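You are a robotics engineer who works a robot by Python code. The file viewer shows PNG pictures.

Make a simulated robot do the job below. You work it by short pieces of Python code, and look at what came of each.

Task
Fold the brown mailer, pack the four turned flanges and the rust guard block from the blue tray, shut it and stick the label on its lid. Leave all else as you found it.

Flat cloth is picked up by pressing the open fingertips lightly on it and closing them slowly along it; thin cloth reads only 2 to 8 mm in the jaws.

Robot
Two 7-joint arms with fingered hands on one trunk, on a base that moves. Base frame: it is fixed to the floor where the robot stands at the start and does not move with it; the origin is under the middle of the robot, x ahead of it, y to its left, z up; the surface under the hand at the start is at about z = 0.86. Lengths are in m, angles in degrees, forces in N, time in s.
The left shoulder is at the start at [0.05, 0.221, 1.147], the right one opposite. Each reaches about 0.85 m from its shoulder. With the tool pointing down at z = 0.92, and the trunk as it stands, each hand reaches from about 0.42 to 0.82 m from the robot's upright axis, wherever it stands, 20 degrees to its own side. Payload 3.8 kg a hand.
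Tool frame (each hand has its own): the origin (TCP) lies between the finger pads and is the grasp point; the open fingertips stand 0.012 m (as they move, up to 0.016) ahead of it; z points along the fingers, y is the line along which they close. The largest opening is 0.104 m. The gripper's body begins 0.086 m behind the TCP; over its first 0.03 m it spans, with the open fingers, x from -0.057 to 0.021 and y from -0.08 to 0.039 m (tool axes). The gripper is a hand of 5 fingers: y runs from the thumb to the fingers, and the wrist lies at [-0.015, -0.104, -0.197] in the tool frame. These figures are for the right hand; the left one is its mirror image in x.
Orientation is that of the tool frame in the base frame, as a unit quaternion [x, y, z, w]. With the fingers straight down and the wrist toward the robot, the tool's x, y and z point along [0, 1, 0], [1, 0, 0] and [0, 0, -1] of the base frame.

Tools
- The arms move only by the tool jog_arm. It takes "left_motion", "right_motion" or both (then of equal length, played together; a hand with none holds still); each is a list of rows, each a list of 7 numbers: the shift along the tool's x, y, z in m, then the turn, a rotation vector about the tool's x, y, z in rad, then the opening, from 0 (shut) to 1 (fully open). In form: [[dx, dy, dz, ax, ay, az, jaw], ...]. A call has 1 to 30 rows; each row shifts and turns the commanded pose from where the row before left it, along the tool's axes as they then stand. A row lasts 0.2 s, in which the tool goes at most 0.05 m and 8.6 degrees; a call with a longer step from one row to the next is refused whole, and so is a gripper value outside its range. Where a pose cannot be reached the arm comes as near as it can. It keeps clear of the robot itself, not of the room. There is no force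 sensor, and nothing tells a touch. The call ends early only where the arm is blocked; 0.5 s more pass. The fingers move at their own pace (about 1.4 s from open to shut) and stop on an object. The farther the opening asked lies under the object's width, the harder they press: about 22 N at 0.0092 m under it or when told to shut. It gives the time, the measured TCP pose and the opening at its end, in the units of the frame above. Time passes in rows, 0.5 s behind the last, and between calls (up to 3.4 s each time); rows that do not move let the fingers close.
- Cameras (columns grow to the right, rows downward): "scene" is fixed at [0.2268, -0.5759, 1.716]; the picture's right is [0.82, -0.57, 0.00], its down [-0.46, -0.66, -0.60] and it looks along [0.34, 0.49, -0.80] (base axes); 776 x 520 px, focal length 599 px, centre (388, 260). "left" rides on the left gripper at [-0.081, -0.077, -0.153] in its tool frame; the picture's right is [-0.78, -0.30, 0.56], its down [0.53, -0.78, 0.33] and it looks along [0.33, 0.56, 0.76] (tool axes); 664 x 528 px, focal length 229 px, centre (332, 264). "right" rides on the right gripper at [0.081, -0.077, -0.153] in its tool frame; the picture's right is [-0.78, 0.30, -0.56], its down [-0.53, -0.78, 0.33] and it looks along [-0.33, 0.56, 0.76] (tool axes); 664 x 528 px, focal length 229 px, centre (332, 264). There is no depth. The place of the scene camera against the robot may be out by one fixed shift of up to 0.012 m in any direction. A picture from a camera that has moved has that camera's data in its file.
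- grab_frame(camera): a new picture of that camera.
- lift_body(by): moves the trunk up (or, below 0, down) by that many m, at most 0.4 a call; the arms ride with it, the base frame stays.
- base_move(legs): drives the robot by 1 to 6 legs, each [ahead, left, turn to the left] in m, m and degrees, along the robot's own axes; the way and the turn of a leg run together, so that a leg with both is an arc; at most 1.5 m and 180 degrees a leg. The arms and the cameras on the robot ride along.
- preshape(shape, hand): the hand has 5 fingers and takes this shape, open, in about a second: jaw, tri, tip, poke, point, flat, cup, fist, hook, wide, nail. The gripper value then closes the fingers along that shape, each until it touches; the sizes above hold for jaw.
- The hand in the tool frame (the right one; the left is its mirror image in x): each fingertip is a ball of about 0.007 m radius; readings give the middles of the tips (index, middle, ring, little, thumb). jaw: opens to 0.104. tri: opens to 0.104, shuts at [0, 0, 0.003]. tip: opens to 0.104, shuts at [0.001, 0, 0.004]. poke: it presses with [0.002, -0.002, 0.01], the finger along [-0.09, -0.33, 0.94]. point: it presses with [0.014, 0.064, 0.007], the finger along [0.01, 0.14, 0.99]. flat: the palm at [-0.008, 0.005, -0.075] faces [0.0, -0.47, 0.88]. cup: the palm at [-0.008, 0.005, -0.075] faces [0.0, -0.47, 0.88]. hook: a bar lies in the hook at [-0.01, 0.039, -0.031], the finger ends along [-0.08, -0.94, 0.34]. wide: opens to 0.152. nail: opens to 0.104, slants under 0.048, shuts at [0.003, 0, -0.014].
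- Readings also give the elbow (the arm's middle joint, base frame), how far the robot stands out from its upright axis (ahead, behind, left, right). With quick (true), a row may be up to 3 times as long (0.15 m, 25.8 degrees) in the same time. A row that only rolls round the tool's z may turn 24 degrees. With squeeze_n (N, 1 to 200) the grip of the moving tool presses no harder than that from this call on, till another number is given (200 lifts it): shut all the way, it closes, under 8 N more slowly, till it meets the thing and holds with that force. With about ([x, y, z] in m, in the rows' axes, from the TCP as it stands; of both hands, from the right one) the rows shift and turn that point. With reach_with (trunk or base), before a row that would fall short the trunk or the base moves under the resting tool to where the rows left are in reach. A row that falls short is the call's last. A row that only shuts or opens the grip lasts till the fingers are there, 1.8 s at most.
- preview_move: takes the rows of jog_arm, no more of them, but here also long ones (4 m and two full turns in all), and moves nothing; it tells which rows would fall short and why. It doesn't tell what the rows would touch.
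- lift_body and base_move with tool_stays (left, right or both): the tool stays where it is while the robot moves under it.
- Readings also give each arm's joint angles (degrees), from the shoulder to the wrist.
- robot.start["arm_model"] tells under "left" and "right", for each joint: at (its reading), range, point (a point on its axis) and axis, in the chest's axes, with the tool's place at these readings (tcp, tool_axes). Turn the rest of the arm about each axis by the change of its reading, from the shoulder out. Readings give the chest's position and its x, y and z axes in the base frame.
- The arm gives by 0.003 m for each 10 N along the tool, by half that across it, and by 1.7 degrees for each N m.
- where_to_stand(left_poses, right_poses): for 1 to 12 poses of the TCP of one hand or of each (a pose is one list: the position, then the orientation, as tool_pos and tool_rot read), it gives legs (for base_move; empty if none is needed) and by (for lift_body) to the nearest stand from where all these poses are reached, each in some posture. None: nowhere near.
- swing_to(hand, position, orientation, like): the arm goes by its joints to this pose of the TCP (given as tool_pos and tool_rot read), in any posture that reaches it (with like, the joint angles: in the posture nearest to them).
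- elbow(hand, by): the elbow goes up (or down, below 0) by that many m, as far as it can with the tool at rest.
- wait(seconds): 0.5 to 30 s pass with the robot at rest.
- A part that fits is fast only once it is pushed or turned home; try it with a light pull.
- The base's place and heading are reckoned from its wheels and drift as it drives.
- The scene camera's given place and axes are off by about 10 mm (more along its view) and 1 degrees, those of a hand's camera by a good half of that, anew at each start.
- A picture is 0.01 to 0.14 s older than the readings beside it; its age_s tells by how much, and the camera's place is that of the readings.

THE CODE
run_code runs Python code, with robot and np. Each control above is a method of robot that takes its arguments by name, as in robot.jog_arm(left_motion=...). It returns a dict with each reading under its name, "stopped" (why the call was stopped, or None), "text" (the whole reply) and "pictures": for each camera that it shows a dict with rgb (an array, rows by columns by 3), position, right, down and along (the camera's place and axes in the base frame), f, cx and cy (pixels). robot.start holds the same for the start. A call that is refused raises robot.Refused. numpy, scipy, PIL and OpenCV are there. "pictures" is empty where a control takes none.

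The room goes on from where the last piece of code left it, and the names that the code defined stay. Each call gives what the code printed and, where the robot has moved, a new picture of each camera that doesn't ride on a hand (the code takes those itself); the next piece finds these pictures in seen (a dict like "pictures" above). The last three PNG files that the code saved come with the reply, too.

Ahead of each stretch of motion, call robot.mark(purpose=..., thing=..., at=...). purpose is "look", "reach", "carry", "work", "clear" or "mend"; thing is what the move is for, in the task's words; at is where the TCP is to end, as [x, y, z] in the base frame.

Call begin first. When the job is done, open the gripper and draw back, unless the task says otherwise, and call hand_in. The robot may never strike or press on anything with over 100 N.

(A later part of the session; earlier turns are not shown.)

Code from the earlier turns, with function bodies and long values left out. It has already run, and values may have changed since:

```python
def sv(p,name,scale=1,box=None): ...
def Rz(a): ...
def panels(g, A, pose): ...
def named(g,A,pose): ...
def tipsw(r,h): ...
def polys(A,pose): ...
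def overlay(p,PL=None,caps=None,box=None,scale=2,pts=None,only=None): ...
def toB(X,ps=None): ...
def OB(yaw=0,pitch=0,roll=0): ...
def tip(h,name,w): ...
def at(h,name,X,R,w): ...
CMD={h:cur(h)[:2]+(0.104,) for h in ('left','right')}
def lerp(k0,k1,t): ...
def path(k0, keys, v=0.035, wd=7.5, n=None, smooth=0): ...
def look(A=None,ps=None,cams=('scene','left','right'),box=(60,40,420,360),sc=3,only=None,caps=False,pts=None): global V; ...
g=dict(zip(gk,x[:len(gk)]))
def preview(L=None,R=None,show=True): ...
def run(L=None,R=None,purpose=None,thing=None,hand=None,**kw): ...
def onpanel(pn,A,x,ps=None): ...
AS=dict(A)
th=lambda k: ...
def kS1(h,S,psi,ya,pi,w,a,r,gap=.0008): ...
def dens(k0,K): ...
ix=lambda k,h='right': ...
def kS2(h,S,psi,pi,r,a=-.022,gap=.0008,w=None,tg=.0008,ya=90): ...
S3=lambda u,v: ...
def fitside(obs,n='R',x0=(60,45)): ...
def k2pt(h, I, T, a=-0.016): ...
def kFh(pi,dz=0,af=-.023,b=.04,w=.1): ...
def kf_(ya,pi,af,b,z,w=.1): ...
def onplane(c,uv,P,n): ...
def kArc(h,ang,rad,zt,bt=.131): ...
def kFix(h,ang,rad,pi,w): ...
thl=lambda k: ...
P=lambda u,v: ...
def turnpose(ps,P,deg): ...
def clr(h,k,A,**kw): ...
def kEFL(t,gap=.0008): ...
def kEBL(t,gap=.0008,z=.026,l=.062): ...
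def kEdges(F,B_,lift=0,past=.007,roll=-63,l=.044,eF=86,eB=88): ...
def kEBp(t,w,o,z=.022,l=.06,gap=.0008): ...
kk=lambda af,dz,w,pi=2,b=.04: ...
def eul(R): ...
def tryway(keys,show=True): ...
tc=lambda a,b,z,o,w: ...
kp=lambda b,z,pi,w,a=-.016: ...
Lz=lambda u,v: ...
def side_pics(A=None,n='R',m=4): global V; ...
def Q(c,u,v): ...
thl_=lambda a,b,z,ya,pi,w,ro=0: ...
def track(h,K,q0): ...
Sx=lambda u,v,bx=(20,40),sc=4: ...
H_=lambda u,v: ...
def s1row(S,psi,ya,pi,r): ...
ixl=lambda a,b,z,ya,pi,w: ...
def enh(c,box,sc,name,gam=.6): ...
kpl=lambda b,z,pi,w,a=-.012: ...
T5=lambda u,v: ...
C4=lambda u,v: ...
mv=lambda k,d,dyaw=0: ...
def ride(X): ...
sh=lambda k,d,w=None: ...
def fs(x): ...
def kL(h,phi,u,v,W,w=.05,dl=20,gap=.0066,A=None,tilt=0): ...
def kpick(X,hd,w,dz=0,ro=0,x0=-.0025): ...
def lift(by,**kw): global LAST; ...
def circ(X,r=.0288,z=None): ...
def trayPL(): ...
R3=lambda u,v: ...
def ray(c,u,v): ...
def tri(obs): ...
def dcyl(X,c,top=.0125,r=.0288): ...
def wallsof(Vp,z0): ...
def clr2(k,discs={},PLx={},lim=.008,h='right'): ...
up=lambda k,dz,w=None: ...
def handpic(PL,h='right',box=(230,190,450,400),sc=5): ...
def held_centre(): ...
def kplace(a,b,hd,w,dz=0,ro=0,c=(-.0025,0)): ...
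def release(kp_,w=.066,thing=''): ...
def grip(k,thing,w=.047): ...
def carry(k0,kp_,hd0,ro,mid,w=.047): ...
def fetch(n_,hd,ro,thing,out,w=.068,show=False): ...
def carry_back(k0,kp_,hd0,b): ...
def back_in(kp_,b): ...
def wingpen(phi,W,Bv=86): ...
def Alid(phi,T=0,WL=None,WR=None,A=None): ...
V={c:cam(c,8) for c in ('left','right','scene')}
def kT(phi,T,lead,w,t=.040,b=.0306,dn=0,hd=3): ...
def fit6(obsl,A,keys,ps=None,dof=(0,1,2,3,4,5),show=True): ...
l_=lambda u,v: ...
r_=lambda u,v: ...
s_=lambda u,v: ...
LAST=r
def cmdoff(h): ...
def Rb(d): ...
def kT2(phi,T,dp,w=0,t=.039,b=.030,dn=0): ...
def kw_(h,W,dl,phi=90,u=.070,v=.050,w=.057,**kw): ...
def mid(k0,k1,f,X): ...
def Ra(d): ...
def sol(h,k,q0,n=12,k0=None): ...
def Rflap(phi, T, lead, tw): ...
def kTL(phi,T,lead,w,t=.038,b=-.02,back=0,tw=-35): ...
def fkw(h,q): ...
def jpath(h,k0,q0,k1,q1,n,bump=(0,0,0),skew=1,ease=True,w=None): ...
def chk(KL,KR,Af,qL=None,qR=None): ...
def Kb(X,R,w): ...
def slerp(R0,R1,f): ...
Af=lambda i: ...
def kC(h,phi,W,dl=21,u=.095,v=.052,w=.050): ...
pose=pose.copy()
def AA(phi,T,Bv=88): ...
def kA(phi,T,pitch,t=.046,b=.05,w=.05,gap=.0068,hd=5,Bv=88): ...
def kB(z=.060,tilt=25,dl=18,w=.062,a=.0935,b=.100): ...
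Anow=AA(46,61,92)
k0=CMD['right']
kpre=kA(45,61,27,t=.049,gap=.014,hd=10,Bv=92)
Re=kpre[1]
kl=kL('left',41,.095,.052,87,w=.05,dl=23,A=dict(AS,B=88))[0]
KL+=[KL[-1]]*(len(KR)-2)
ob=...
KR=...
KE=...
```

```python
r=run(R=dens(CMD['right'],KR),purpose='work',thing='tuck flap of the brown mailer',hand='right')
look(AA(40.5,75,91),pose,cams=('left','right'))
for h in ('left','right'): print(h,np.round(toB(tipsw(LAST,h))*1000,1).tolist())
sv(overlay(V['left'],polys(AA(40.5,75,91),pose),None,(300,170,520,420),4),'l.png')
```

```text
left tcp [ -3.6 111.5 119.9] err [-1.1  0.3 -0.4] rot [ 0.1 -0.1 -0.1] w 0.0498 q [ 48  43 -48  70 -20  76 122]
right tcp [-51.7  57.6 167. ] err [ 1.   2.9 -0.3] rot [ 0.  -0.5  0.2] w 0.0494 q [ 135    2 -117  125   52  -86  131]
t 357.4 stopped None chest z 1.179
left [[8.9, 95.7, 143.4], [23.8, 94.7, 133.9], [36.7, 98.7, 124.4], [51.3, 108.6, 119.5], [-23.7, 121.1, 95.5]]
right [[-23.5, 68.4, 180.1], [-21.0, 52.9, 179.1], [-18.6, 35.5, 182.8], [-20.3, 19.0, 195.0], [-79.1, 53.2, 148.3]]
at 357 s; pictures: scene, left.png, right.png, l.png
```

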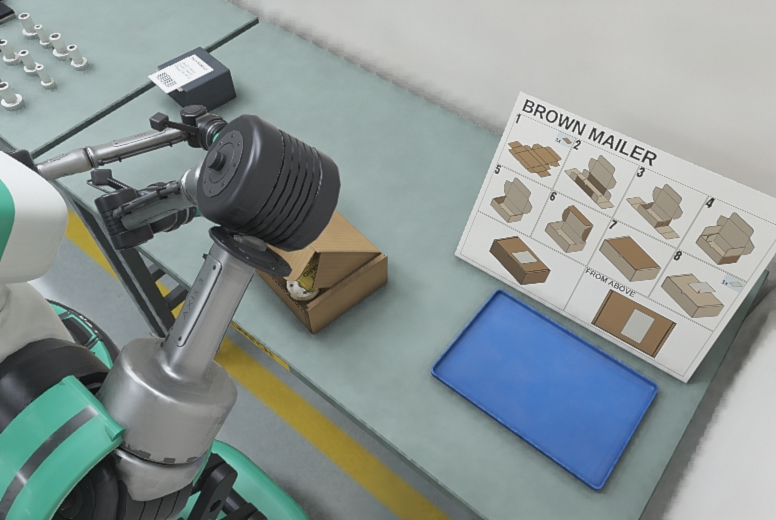

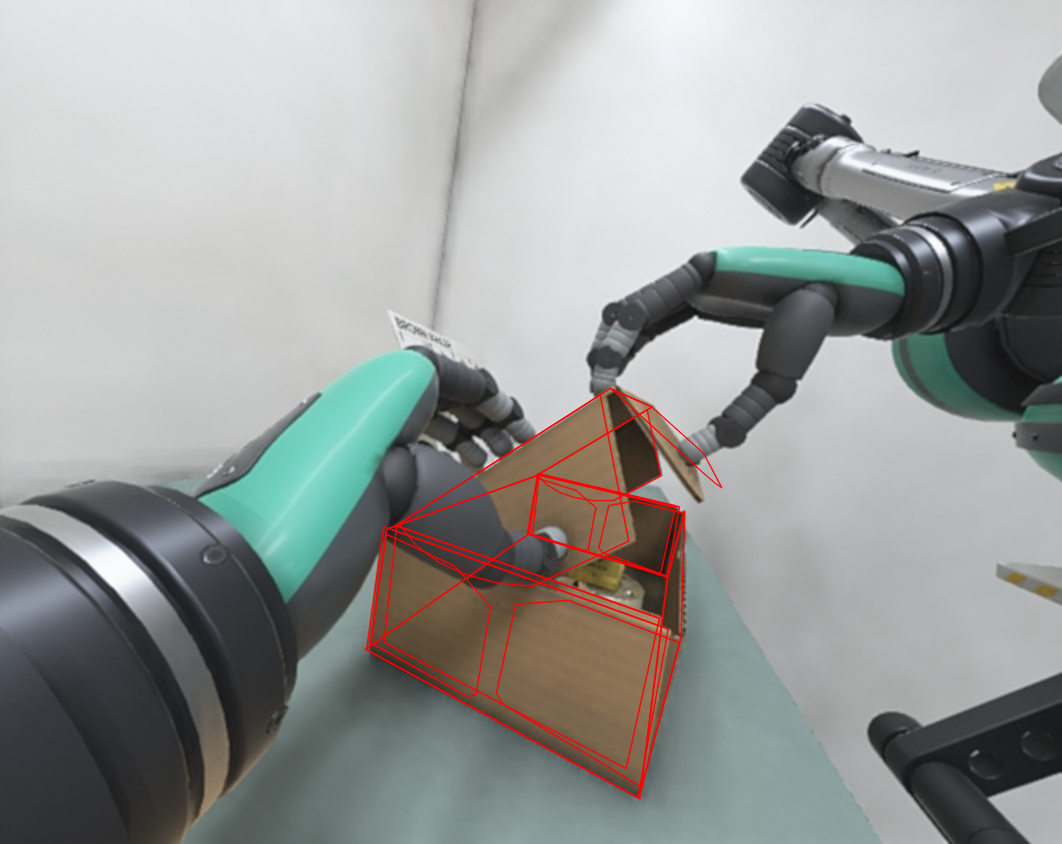

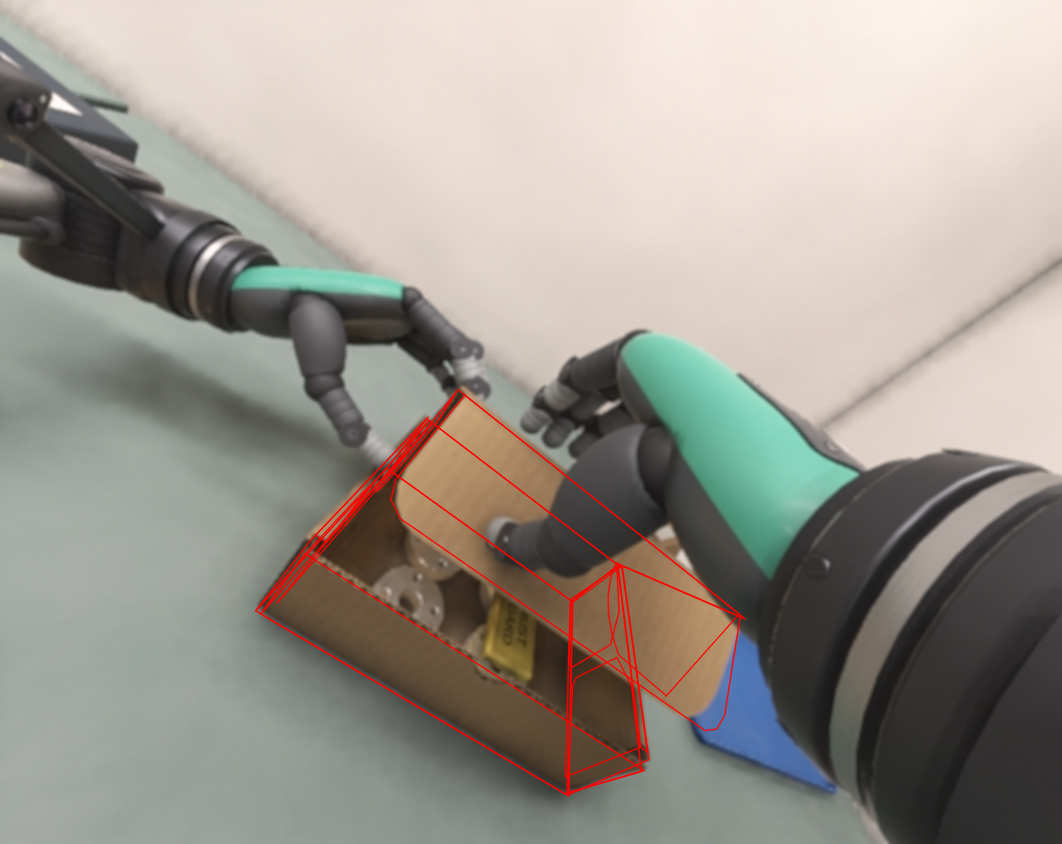

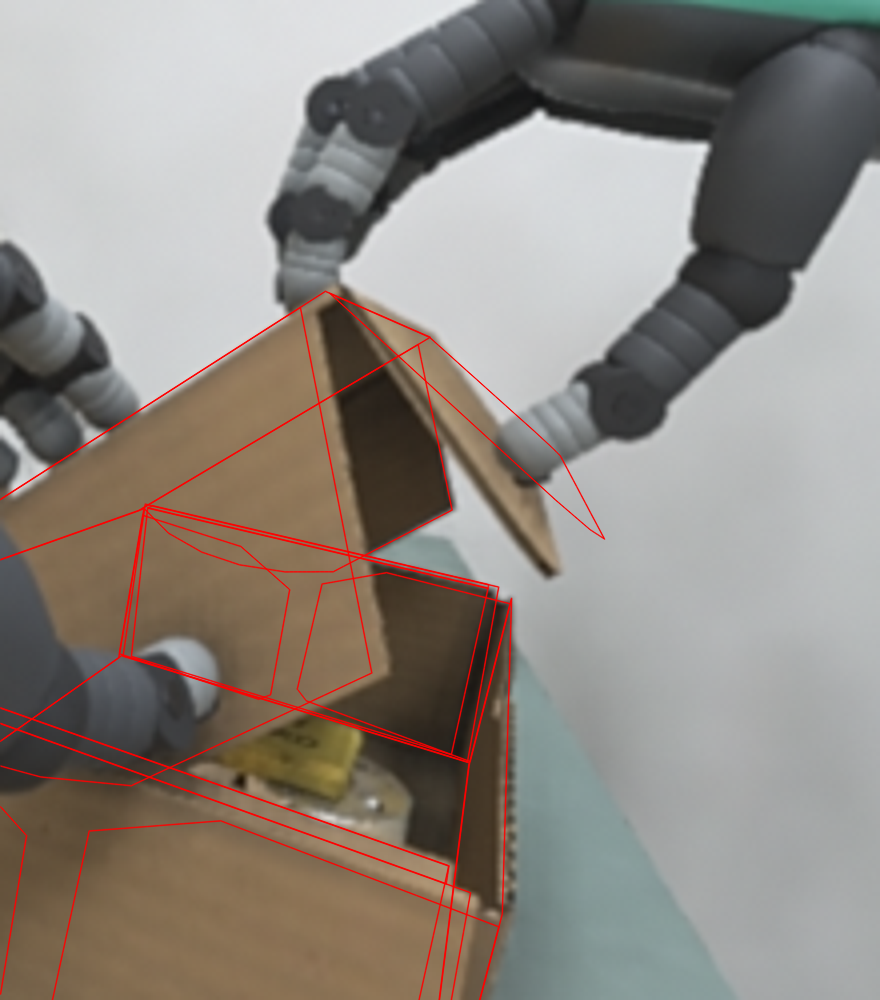

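```python
ob=[('left','wAL',H_(637,541)),('left','lFL',np.array([300+340/4,170+286/4])),('left',('T',.066,.096),np.array([300+554/4,170+575/4])),('left','fTopL',H_(684,639)),('left',('base',-g['Ds'],g['W2']),H_(639,795)),('left',('base',g['Ds'],g['W2']),H_(369,649)),
('right','lFL',H_(464,388)),('right','lFR',H_(741,619)),('right',('base',-g['Ds'],g['W2']),H_(258,607)),('right',('base',-g['Ds'],-g['W2']),H_(568,794))]
A1,p1=fit6(ob,AA(41,85,92),['LID','B','T'],dof=(0,1,5))
TT=panels(g,A1,p1)['T']; print('thumb on tuck',(np.linalg.inv(TT)@np.r_[tipsw(LAST,'right')[4],1])[:3]*1000)
kb=kB(z=.064,tilt=22,dl=22,w=.085,a=.0905,b=.098)
KL=path(CMD['left'],[sh(CMD['left'],(.018,.018,.012),.06),sh(kb,(.012,.008,.03)),sh(kb,(.009,.002,.002)),kb],v=.03,wd=8,smooth=1)
print(np.round(toB(np.array([kb[0]+kb[1]@tip('left',n,kb[2]) for n in ('index','middle','ring','thumb')]))*1000).tolist())
chk(KL,None,A1); preview(L=KL)
```

```text
{'LID': 45.5, 'B': 93.3, 'T': 87.5} phi 41.2 d [-0.1 -0.5  0.   0.   0.   0.3] res [-0.6 -1.2 -0.1  0.2 -0.2 -0.4 -1.1 -1.5  0.3  0.8 -1.2  0.4 -3.5  1.1  4.4  0.6 -1.   2.5  0.7 -0.2]
thumb on tuck [ 46.7781  54.1161 -10.1139]
[[91.0, 98.0, 64.0], [93.0, 103.0, 48.0], [96.0, 113.0, 34.0], [0.0, 138.0, 59.0]]
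0 L[13, 125, 128] 0.55 q[54, 43, -54, 65, -17, 78, 122] 
1 L[23, 128, 123] 0.56 q[59, 45, -62, 65, -14, 74, 126] 
2 L[31, 129, 117] 0.55 q[64, 47, -70, 65, -12, 70, 131] 
3 L[38, 129, 110] 0.55 q[70, 47, -78, 66, -10, 67, 136] 
4 L[45, 130, 103] 0.55 q[76, 48, -87, 66, -9, 64, 141] 
5 L[52, 129, 93] 0.56 q[81, 47, -95, 65, -8, 62, 146] 
6 L[58, 128, 81] 0.56 q[85, 45, -102, 63, -6, 60, 151] 
7 L[47, 122, 60] 0.55 q[84, 45, -104, 65, -4, 58, 148] B:index3,6 LID:index2,10 EBL:index2,11 SL:index2,8 RL:index2,11 IL:index2,11
preview(8 rows): every row is in reach
at 357 s; pictures: scene
```

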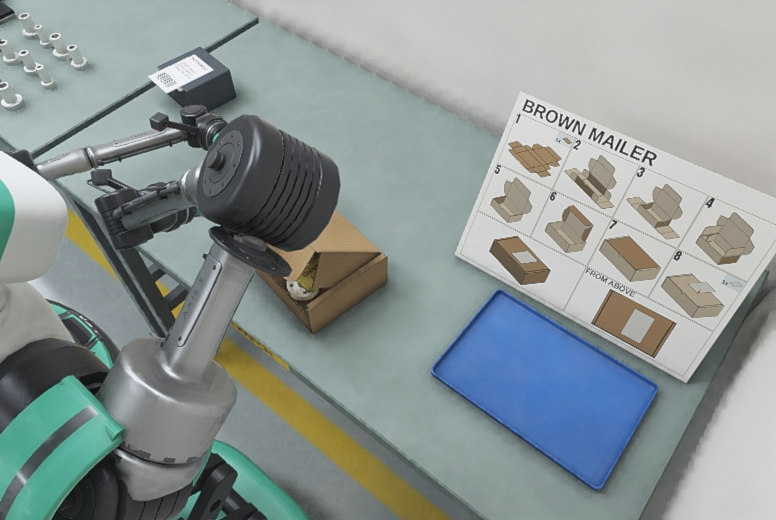

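```python
kb=kB(z=.064,tilt=22,dl=22,w=.085,a=.0905,b=.095)
KL=path(CMD['left'],[sh(CMD['left'],(.018,.018,.012),.06),sh(kb,(.010,.008,.03)),sh(kb,(.006,.002,.004)),kb],v=.03,wd=8,smooth=1)
KE=[kA(37,88,31,t=.047,hd=10,Bv=91,w=.05,gap=.0075),kA(32.5,92,33,t=.046,hd=10,Bv=89,w=.05,gap=.0072),kA(28,94,35,t=.045,hd=10,Bv=88,w=.05,gap=.007)]
print([np.round(toB(k[0]+k[1]@tip('right','thumb',k[2]))*1000,1) for k in [CMD['right']]+KE])
KR=[CMD['right']]*len(KL)+KE; KL=KL+[kb]*len(KE)
chk(KL[-4:],KR[-4:],lambda i:AA(*[(41,86,93),(37,88,91),(32.5,92,89),(28,94,88)][i]))
r=run(L=KL,R=KR,purpose='work',thing='tuck flap of the brown mailer',hand='right')
look(AA(28,94,88),pose,cams=('left','right'))
for h in ('left','right'): print(h,np.round(toB(tipsw(LAST,h))*1000,1).tolist())
```

```text
[array([-79.2,  50. , 150. ]), array([-78.7,  50. , 134.8]), array([-77.1,  50. , 120.7]), array([-77.,  50., 108.])]
0 L[47, 119, 60] 0.55 q[69, 46, -79, 66, -25, 60, 158] B:index3,6 LID:index2,10 EFL:thumb3,11 EBL:thumb3,11 SL:thumb3,6 RL:index2,12 IL:index2,12 | R[-53, 55, 167] 0.34 q[124, 8, -111, 125, 45, -94, 124] LID:index3,6 T:thumb3,4
1 L[47, 119, 60] 0.55 q[76, 46, -90, 66, -16, 59, 154] B:index3,4 LID:index2,7 EFL:thumb3,11 EBL:index2,9 SL:thumb3,6 RL:index2,12 IL:index2,12 WL:index2,10 | R[-53, 55, 153] 0.34 q[117, 8, -110, 125, 38, -99, 122] LID:index3,4 T:thumb3,1
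2 L[47, 119, 60] 0.55 q[80, 46, -97, 66, -10, 58, 151] B:index3,2 LID:index2,5 EFL:thumb3,11 EBL:index2,7 SL:thumb3,6 RL:index2,12 IL:index2,12 WL:index2,8 | R[-52, 54, 140] 0.34 q[112, 8, -111, 125, 31, -103, 121] LID:index3,3 T:thumb3,0
3 L[47, 119, 60] 0.55 q[82, 46, -101, 66, -7, 58, 149] B:index3,1 LID:index2,4 EFL:thumb3,11 EBL:index2,6 SL:thumb3,6 RL:index2,12 IL:index2,12 WL:index2,7 | R[-52, 54, 128] 0.34 q[107, 8, -111, 125, 24, -106, 120] LID:index3,3 T:thumb3,0
left tcp [ 47.2 118.7  59.4] err [ 0.6  0.1 -0.3] rot [-0.1  0.2 -0.1] w 0.0849 q [ 62  44 -66  66 -36  63 163]
right tcp [-51.7  55.4 127.5] err [ 0.7  1.  -0.4] rot [ 0.2 -0.4 -0.1] w 0.0499 q [ 125   -2 -121  124   40  -96  136]
t 360.6 stopped None chest z 1.1776
left [[91.7, 94.5, 63.5], [92.9, 100.8, 47.3], [97.8, 109.0, 32.7], [101.7, 127.7, 25.2], [-0.7, 135.4, 58.1]]
right [[-24.9, 65.8, 143.6], [-22.5, 50.3, 142.6], [-20.4, 32.8, 146.1], [-23.5, 16.1, 157.7], [-75.9, 50.8, 104.5]]
at 361 s; pictures: scene, left.png, right.png
```

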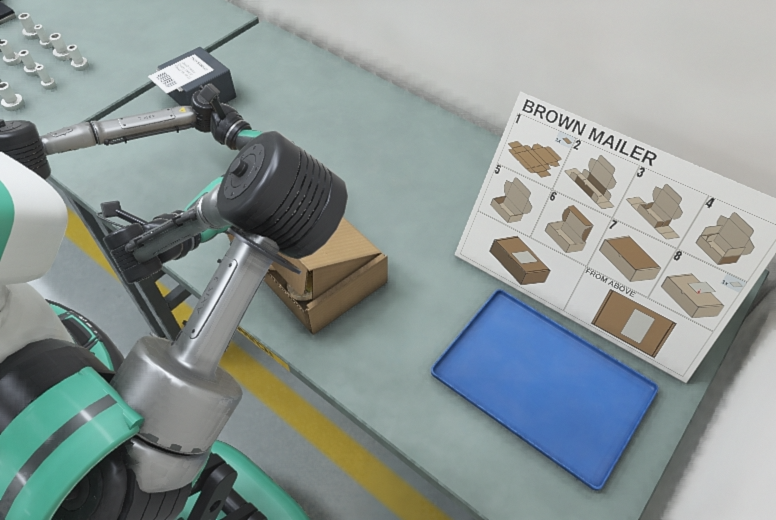

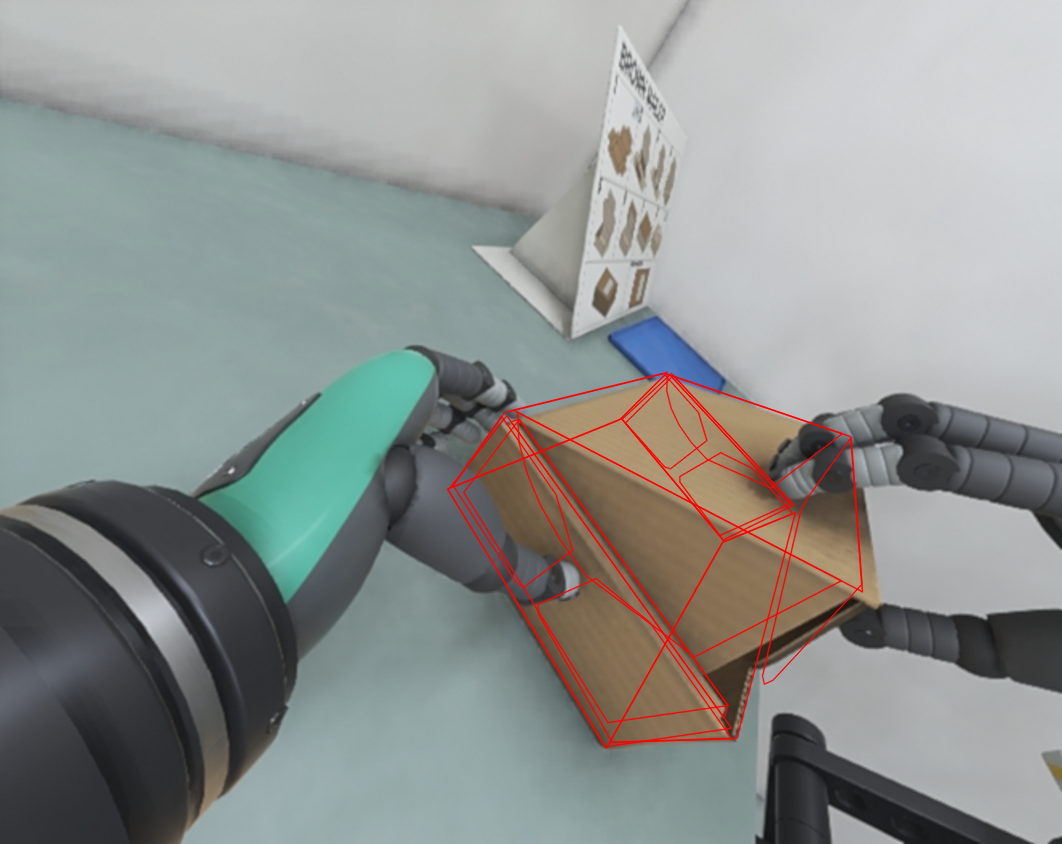

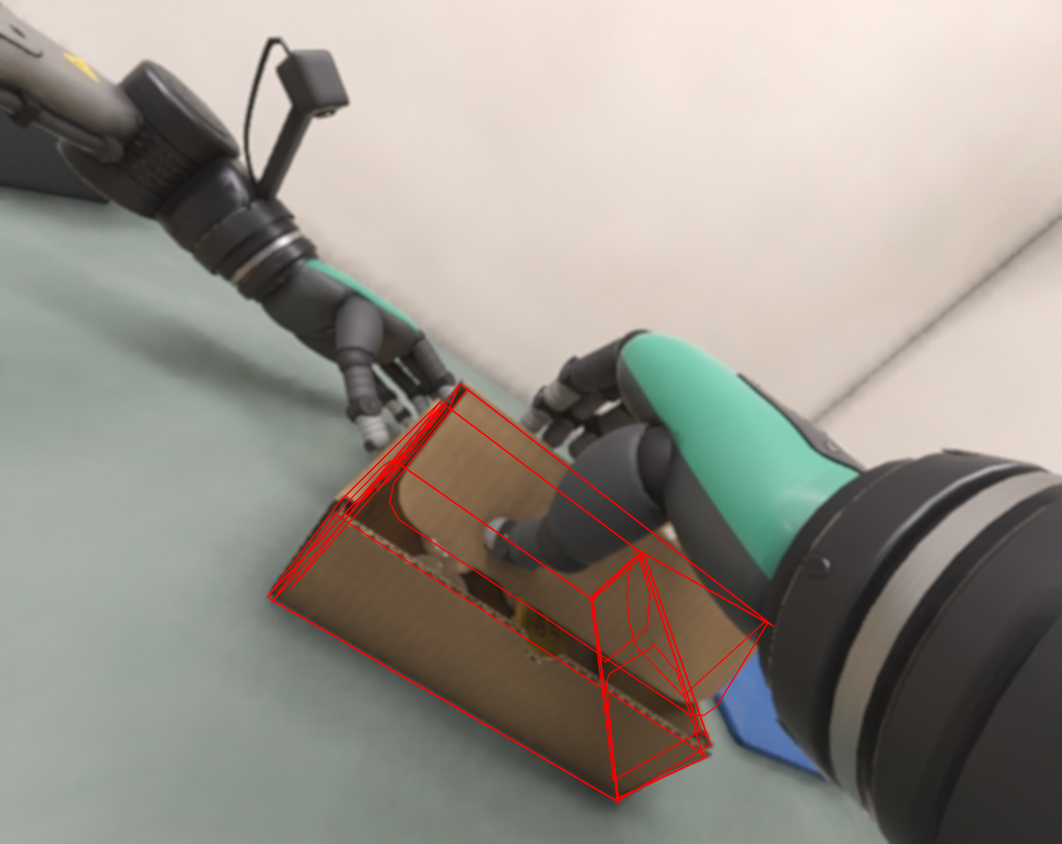

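```python
enh('left',(380,240,600,490),4,'l.png',gam=.7)
enh('right',(150,220,500,520),3,'r.png',gam=.6)
```

```text
at 361 s; pictures: l.png, r.png
```

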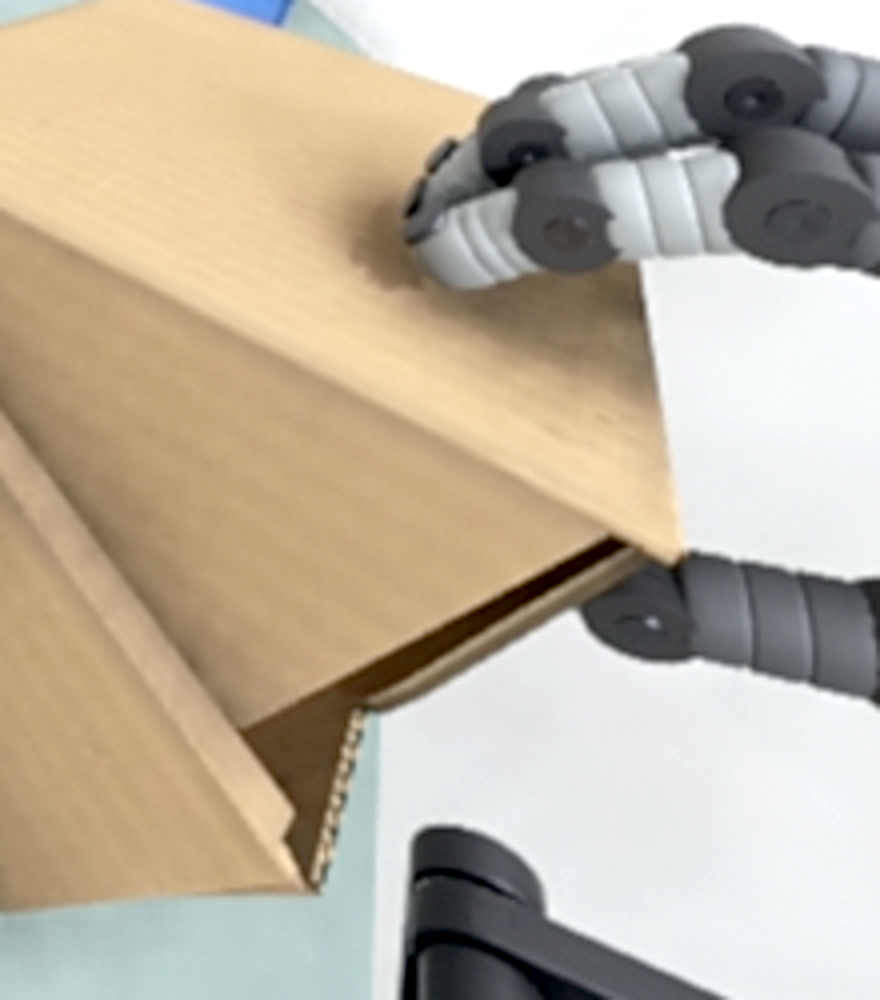

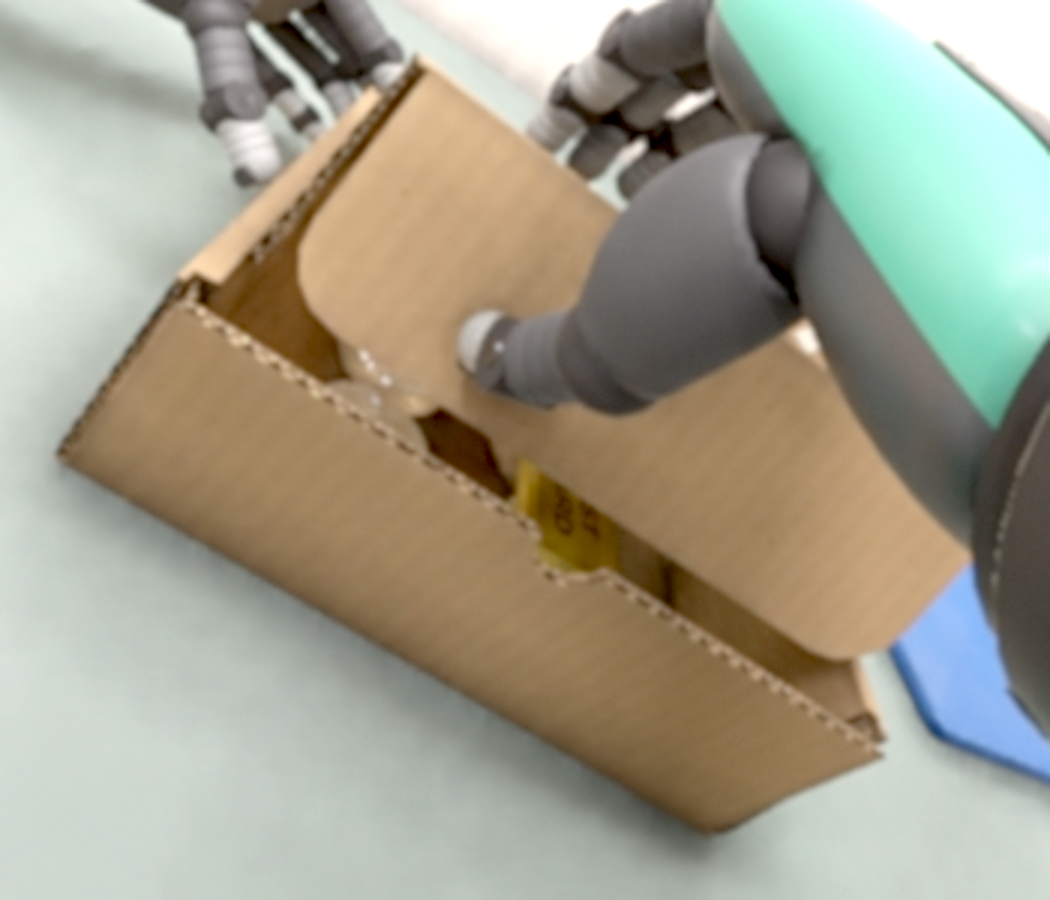

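```python
ob=[('left','lFL',Q('left',684,566)),('left','fTopL',Q('left',317,892)),('left',('base',-g['Ds'],g['W2']),H_(606,745)),('left',('T',.055,.108),Q('left',395,700)),
('right','lFL',Q('right',419,57)),('right','fTopL',Q('right',180,298)),('right','fTopR',Q('right',884,755)),('right',('base',-g['Ds'],g['W2']),Q('right',58,455)),('right',('base',-g['Ds'],-g['W2']),Q('right',716,833)),('right',('T',.0635,.1035),Q('right',303,292)),('right',('T',.0635,-.1035),Q('right',845,658)),('right','wAL',Q('right',255,260))]
A1,p1=fit6(ob,AA(28,100,92),['LID','B','T','F'],dof=(0,1,5))
for nm,X in (('tip',onpanel('T',A1,(.066,0,0),p1)),('crease',onpanel('T',A1,(0,0,0),p1)),('front top',named(g,A1,p1)['fTopL'])): print(nm,toB(X)*1000)
TT=panels(g,A1,p1)['T']; print('thumb on tuck',(np.linalg.inv(TT)@np.r_[tipsw(LAST,'right')[4],1])[:3]*1000)
TT=panels(g,A1,p1)['LID']; print('fingers on lid',[(np.linalg.inv(TT)@np.r_[x,1])[:3].round(4)*1000 for x in tipsw(LAST,'right')[:3]])
```

```text
{'LID': 57.8, 'B': 93.2, 'T': 105.9, 'F': 85.5} phi 29.0 d [ 1.3 -0.3  0.   0.   0.   0.3] res [ 0.7 -5.   1.8 -2.1 -0.7 -0.6 -3.2  1.7 -1.7  0.4 -0.   3.  -2.6  0.  -0.5  0.5 -1.9  0.4 -4.1 -5.2  3.4 -0.2  0.4  1.2]
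tip [-71.4374  -0.7365  84.0924]
crease [-56.5777  -0.6495 148.3978]
front top [-85.7819 118.8459  73.0964]
thumb on tuck [47.0752 51.5176 -8.605 ]
fingers on lid [array([123.2,  66.3, -11.3]), array([120.6,  50.8, -11.6]), array([120.7,  33.2, -15.6])]
at 361 s; pictures: none, as the robot has not moved
```

```python
pose[:2]=pose[:2]+(p1[:2]-pose[:2])*.6; AS.update(F=85.8,B=93)
off=tipsw(LAST,'right')[4]-(CMD['right'][0]+CMD['right'][1]@tip('right','thumb',.05)); print(Rz(-pose[3])@off*1000)
KE=[kA(25.5,103,35,t=.0465,hd=10,Bv=93,gap=.0086),kA(22.5,100,34,t=.046,hd=10,Bv=93,gap=.0086),kA(20,97.5,32,t=.046,hd=10,Bv=93,gap=.0086)]
KE=[(k[0]-off,k[1],k[2]) for k in KE]
for k,ph in zip(KE,(25.5,22.5,20)):
    TT=panels(g,AA(ph,100,93),pose)['LID']; print(np.round(toB(k[0]+k[1]@tip('right','thumb',k[2])+off)*1000,1),(np.linalg.inv(TT)@np.r_[k[0]+k[1]@np.array(LAST['right_fingertips'][0]),1])[:3]*1000)
r=run(R=KE,purpose='work',thing='tuck flap of the brown mailer',hand='right')
look(AA(20,97.5,93),pose,cams=('left','right'))
for h in ('left','right'): print(h,np.round(toB(tipsw(LAST,h))*1000,1).tolist())
enh('right',(150,220,500,520),3,'r.png',gam=.6)
```

```text
[ 1.1762  0.7561 -3.4853]
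[-80.3  50.   96.6] [122.9805  64.1231  -9.9945]
[-83.4  50.   89.8] [121.6651  64.2305  -8.2393]
[-85.9  50.   83.5] [119.5858  64.4367  -5.449 ]
left tcp [ 46.6 119.1  59.7] err [ 0.7  0.2 -0. ] rot [ 0.   0.1 -0.1] w 0.0849 q [ 62  44 -65  66 -36  63 164]
right tcp [-60.1  55.5 107.8] err [1.3 1.7 2.1] rot [ 0.5 -0.9 -0.2] w 0.051 q [ 120    0 -120  124   37  -98  135]
t 361.6 stopped None chest z 1.177
left [[91.1, 94.9, 63.8], [92.3, 101.2, 47.7], [97.2, 109.5, 33.1], [101.1, 128.2, 25.7], [-1.4, 135.8, 58.3]]
right [[-31.6, 67.1, 122.9], [-28.7, 50.1, 122.5], [-28.1, 32.9, 125.1], [-30.7, 16.3, 136.9], [-86.0, 51.1, 87.1]]
at 362 s; pictures: scene, left.png, right.png, r.png
```

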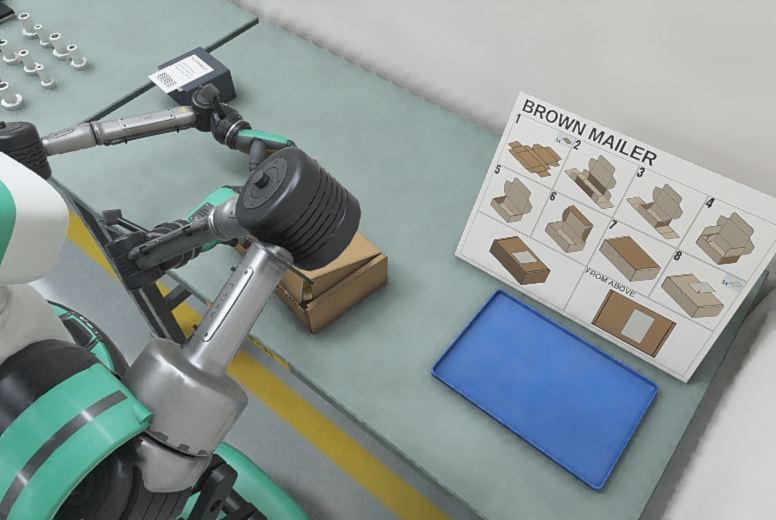

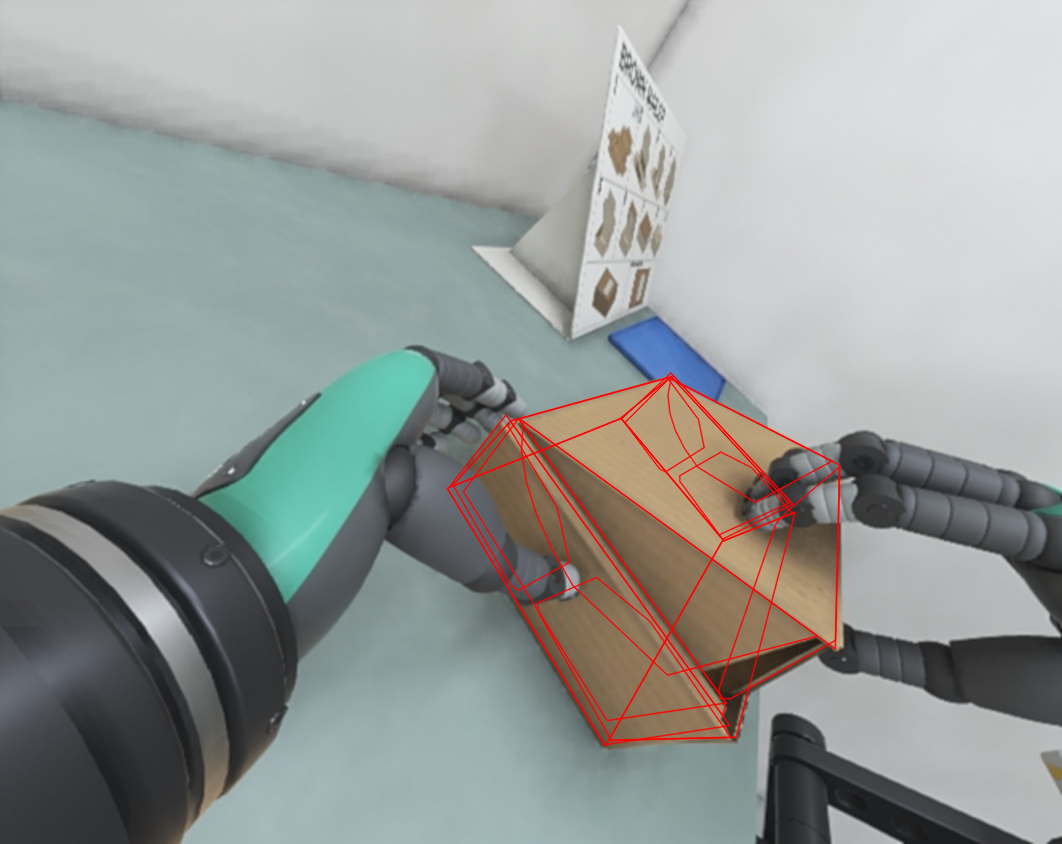

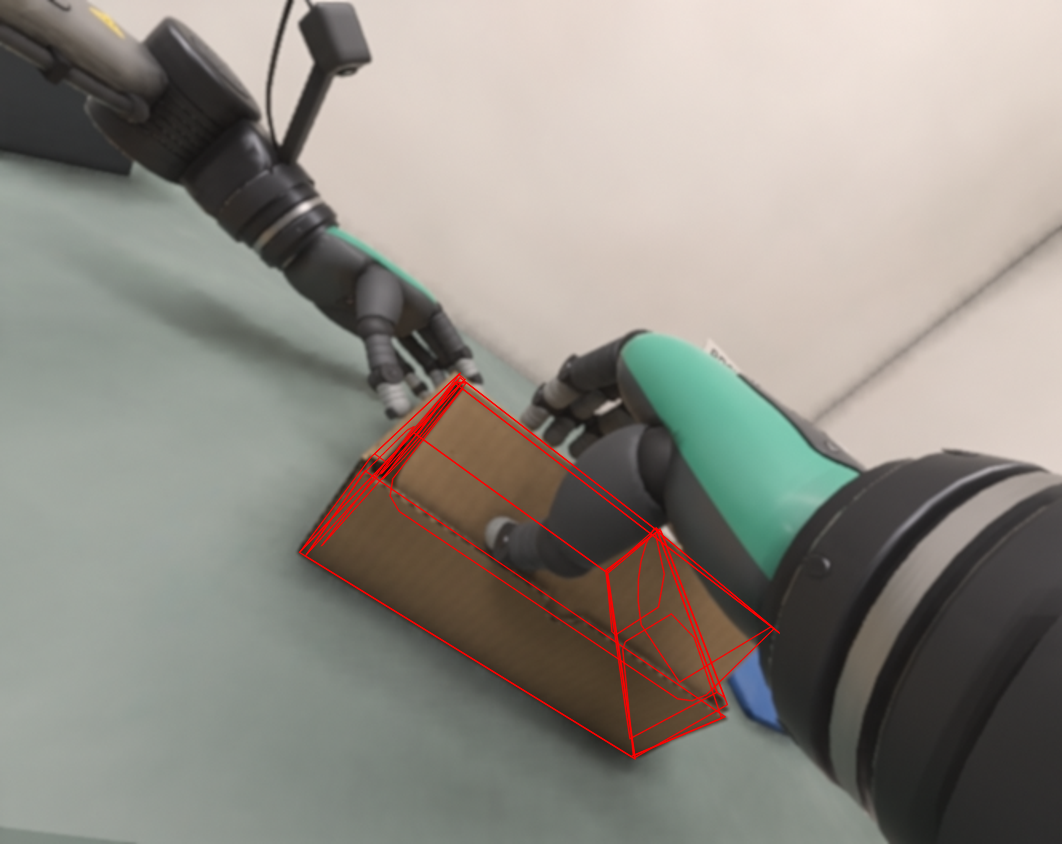

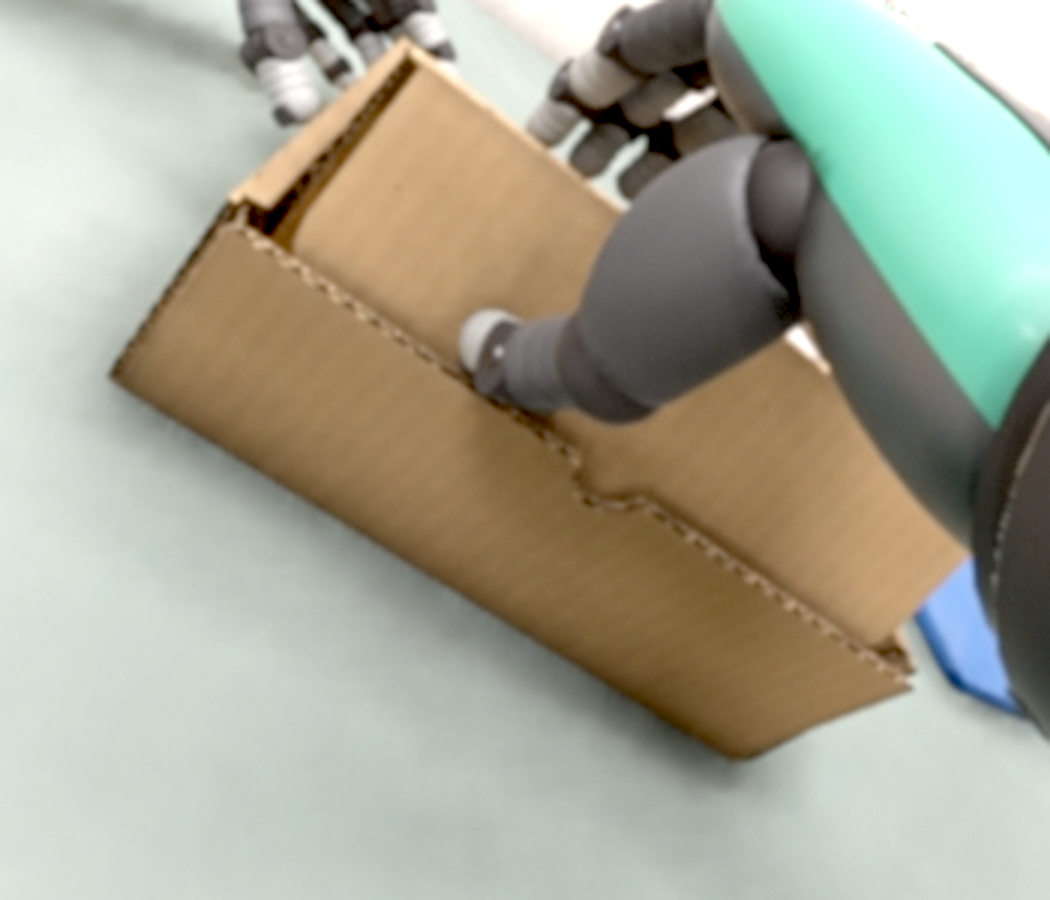

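```python
def kP(phi,pitch,u,b=.065,hd=10,w=.05,gap=.0075):
    return at('right','index',onpanel('LID',AA(phi,90,93),(u,b,-gap)),OB(hd,pitch),w)
KP=[kP(p,pi,u) for p,pi,u in ((17.5,24.5,.118),(13.5,16.5,.117),(9.5,9,.116),(5.5,2,.115),(2,-3,.114),(-.5,-6,.1135),(-2,-7,.113))]
for k in KP: print(np.round(toB(np.array([k[0]+k[1]@tip('right',n,k[2]) for n in ('index','thumb')]))*1000).tolist())
chk(None,KP,lambda i:AA((17.5,13.5,9.5,5.5,2,-.5,-2)[i],90,93))
r=run(R=dens(CMD['right'],KP),purpose='work',thing='lid of the brown mailer',hand='right')
look(AA(0,87,92),pose,cams=('left','right'))
for h in ('left','right'): print(h,np.round(toB(tipsw(LAST,h))*1000,1).tolist())
```

```text
[[-33.0, 65.0, 117.0], [-90.0, 49.0, 92.0]]
[[-35.0, 65.0, 109.0], [-95.0, 48.0, 92.0]]
[[-36.0, 65.0, 101.0], [-98.0, 48.0, 92.0]]
[[-37.0, 65.0, 93.0], [-99.0, 48.0, 92.0]]
[[-37.0, 65.0, 86.0], [-99.0, 48.0, 90.0]]
[[-37.0, 65.0, 81.0], [-98.0, 48.0, 89.0]]
[[-36.0, 65.0, 78.0], [-98.0, 48.0, 87.0]]
0 | R[-63, 54, 107] 0.35 q[112, 8, -112, 124, 38, -96, 123] F:thumb3,12 LID:index3,1 T:thumb3,4
1 | R[-65, 54, 103] 0.35 q[108, 11, -106, 122, 43, -94, 116] LID:index3,0 T:thumb3,11
2 | R[-67, 54, 99] 0.37 q[107, 13, -103, 119, 50, -91, 110] LID:index3,1
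3 | R[-68, 54, 95] 0.38 q[106, 15, -101, 116, 56, -88, 105] LID:index3,1
4 | R[-67, 54, 91] 0.39 q[105, 15, -99, 113, 61, -86, 102] LID:index3,0
5 | R[-67, 54, 87] 0.40 q[104, 15, -99, 111, 63, -85, 99] LID:middle3,0
6 | R[-66, 54, 85] 0.40 q[104, 15, -99, 111, 64, -85, 99] F:thumb3,11 LID:middle3,0
left tcp [ 46.5 118.9  59.6] err [ 0.7  0.  -0.1] rot [ 0.   0.1 -0.1] w 0.0849 q [ 62  44 -66  66 -36  63 164]
right tcp [-65.5  54.9  85.9] err [0.7 1.2 0.9] rot [ 0.3 -0.9 -0.5] w 0.0489 q [ 115   13 -108  111   71  -76  103]
t 363.4 stopped None chest z 1.1771
left [[91.0, 94.7, 63.7], [92.3, 101.0, 47.6], [95.9, 109.7, 34.4], [101.1, 128.0, 25.6], [-1.4, 135.6, 58.2]]
right [[-36.9, 65.5, 78.8], [-34.1, 48.7, 78.1], [-28.9, 33.0, 82.0], [-23.0, 17.8, 94.6], [-98.5, 49.2, 86.3]]
at 363 s; pictures: scene, left.png, right.png
```

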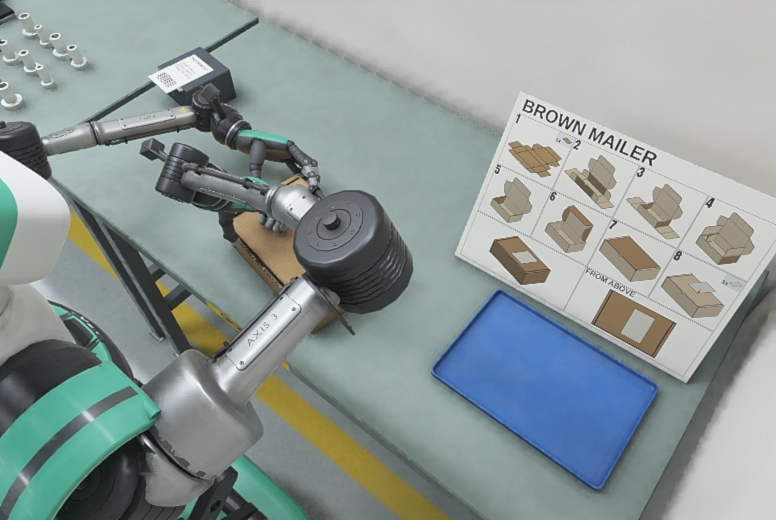

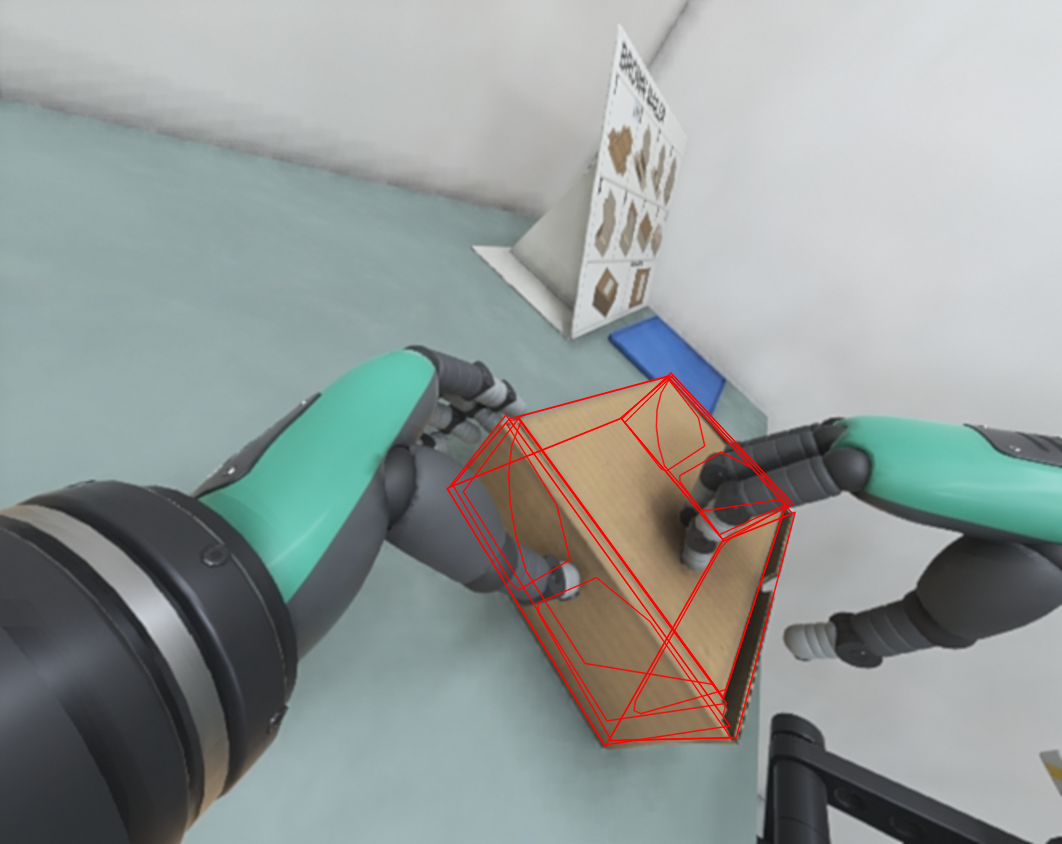

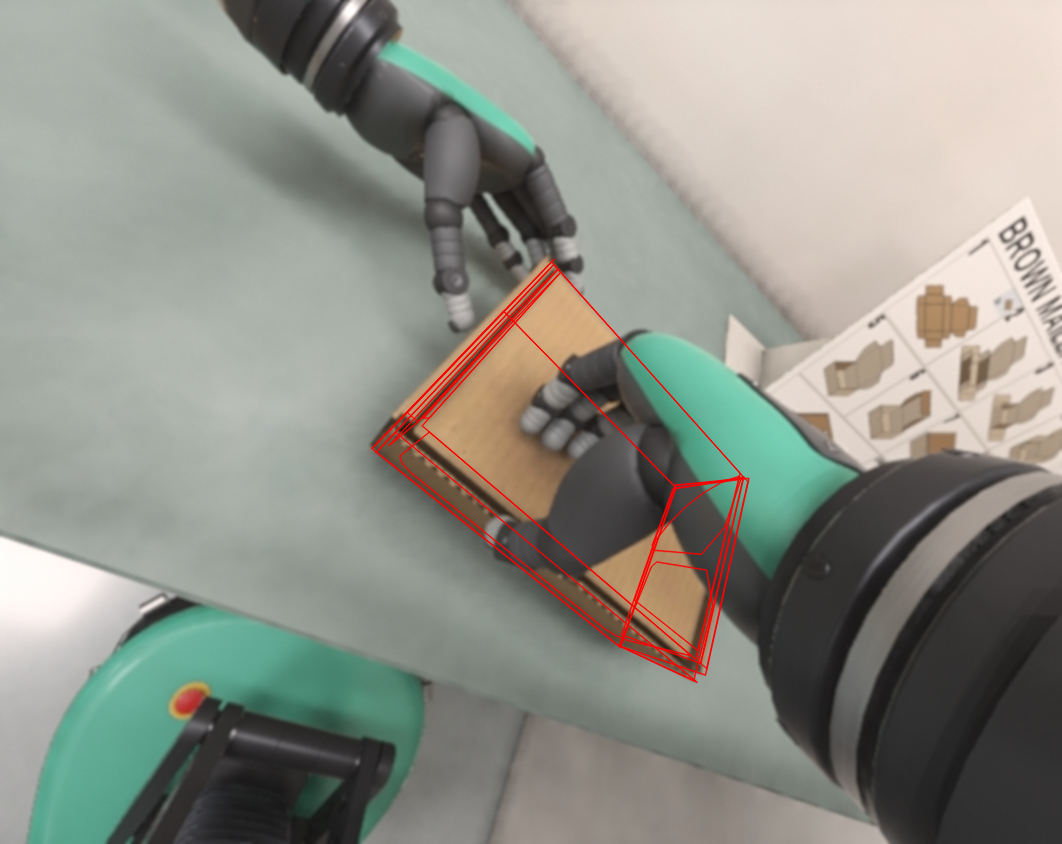

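```python
k0=CMD['right']; KR=[up(k0,.008),up(k0,.02),(up(k0,.04)[0],OB(12,0),.05)]
r=run(R=dens(k0,KR),purpose='clear',thing='lid of the brown mailer',hand='right')
look(AA(0,87,93),pose,cams=('left','right'))
enh('left',(260,220,520,480),4,'l.png',gam=.8)
```

```text
left tcp [ 47.6 118.9  58.9] err [ 1.8  0.  -0.8] rot [-0.1  0.2 -0.1] w 0.0849 q [ 62  44 -66  66 -36  63 164]
right tcp [-64.2  53.9 124.5] err [ 2.   0.3 -0.5] rot [ 0.3 -0.6  0. ] w 0.0498 q [ 119   14 -106  116   68  -79  104]
t 364.6 stopped None chest z 1.1752
at 365 s; pictures: scene, left.png, right.png, l.png
```

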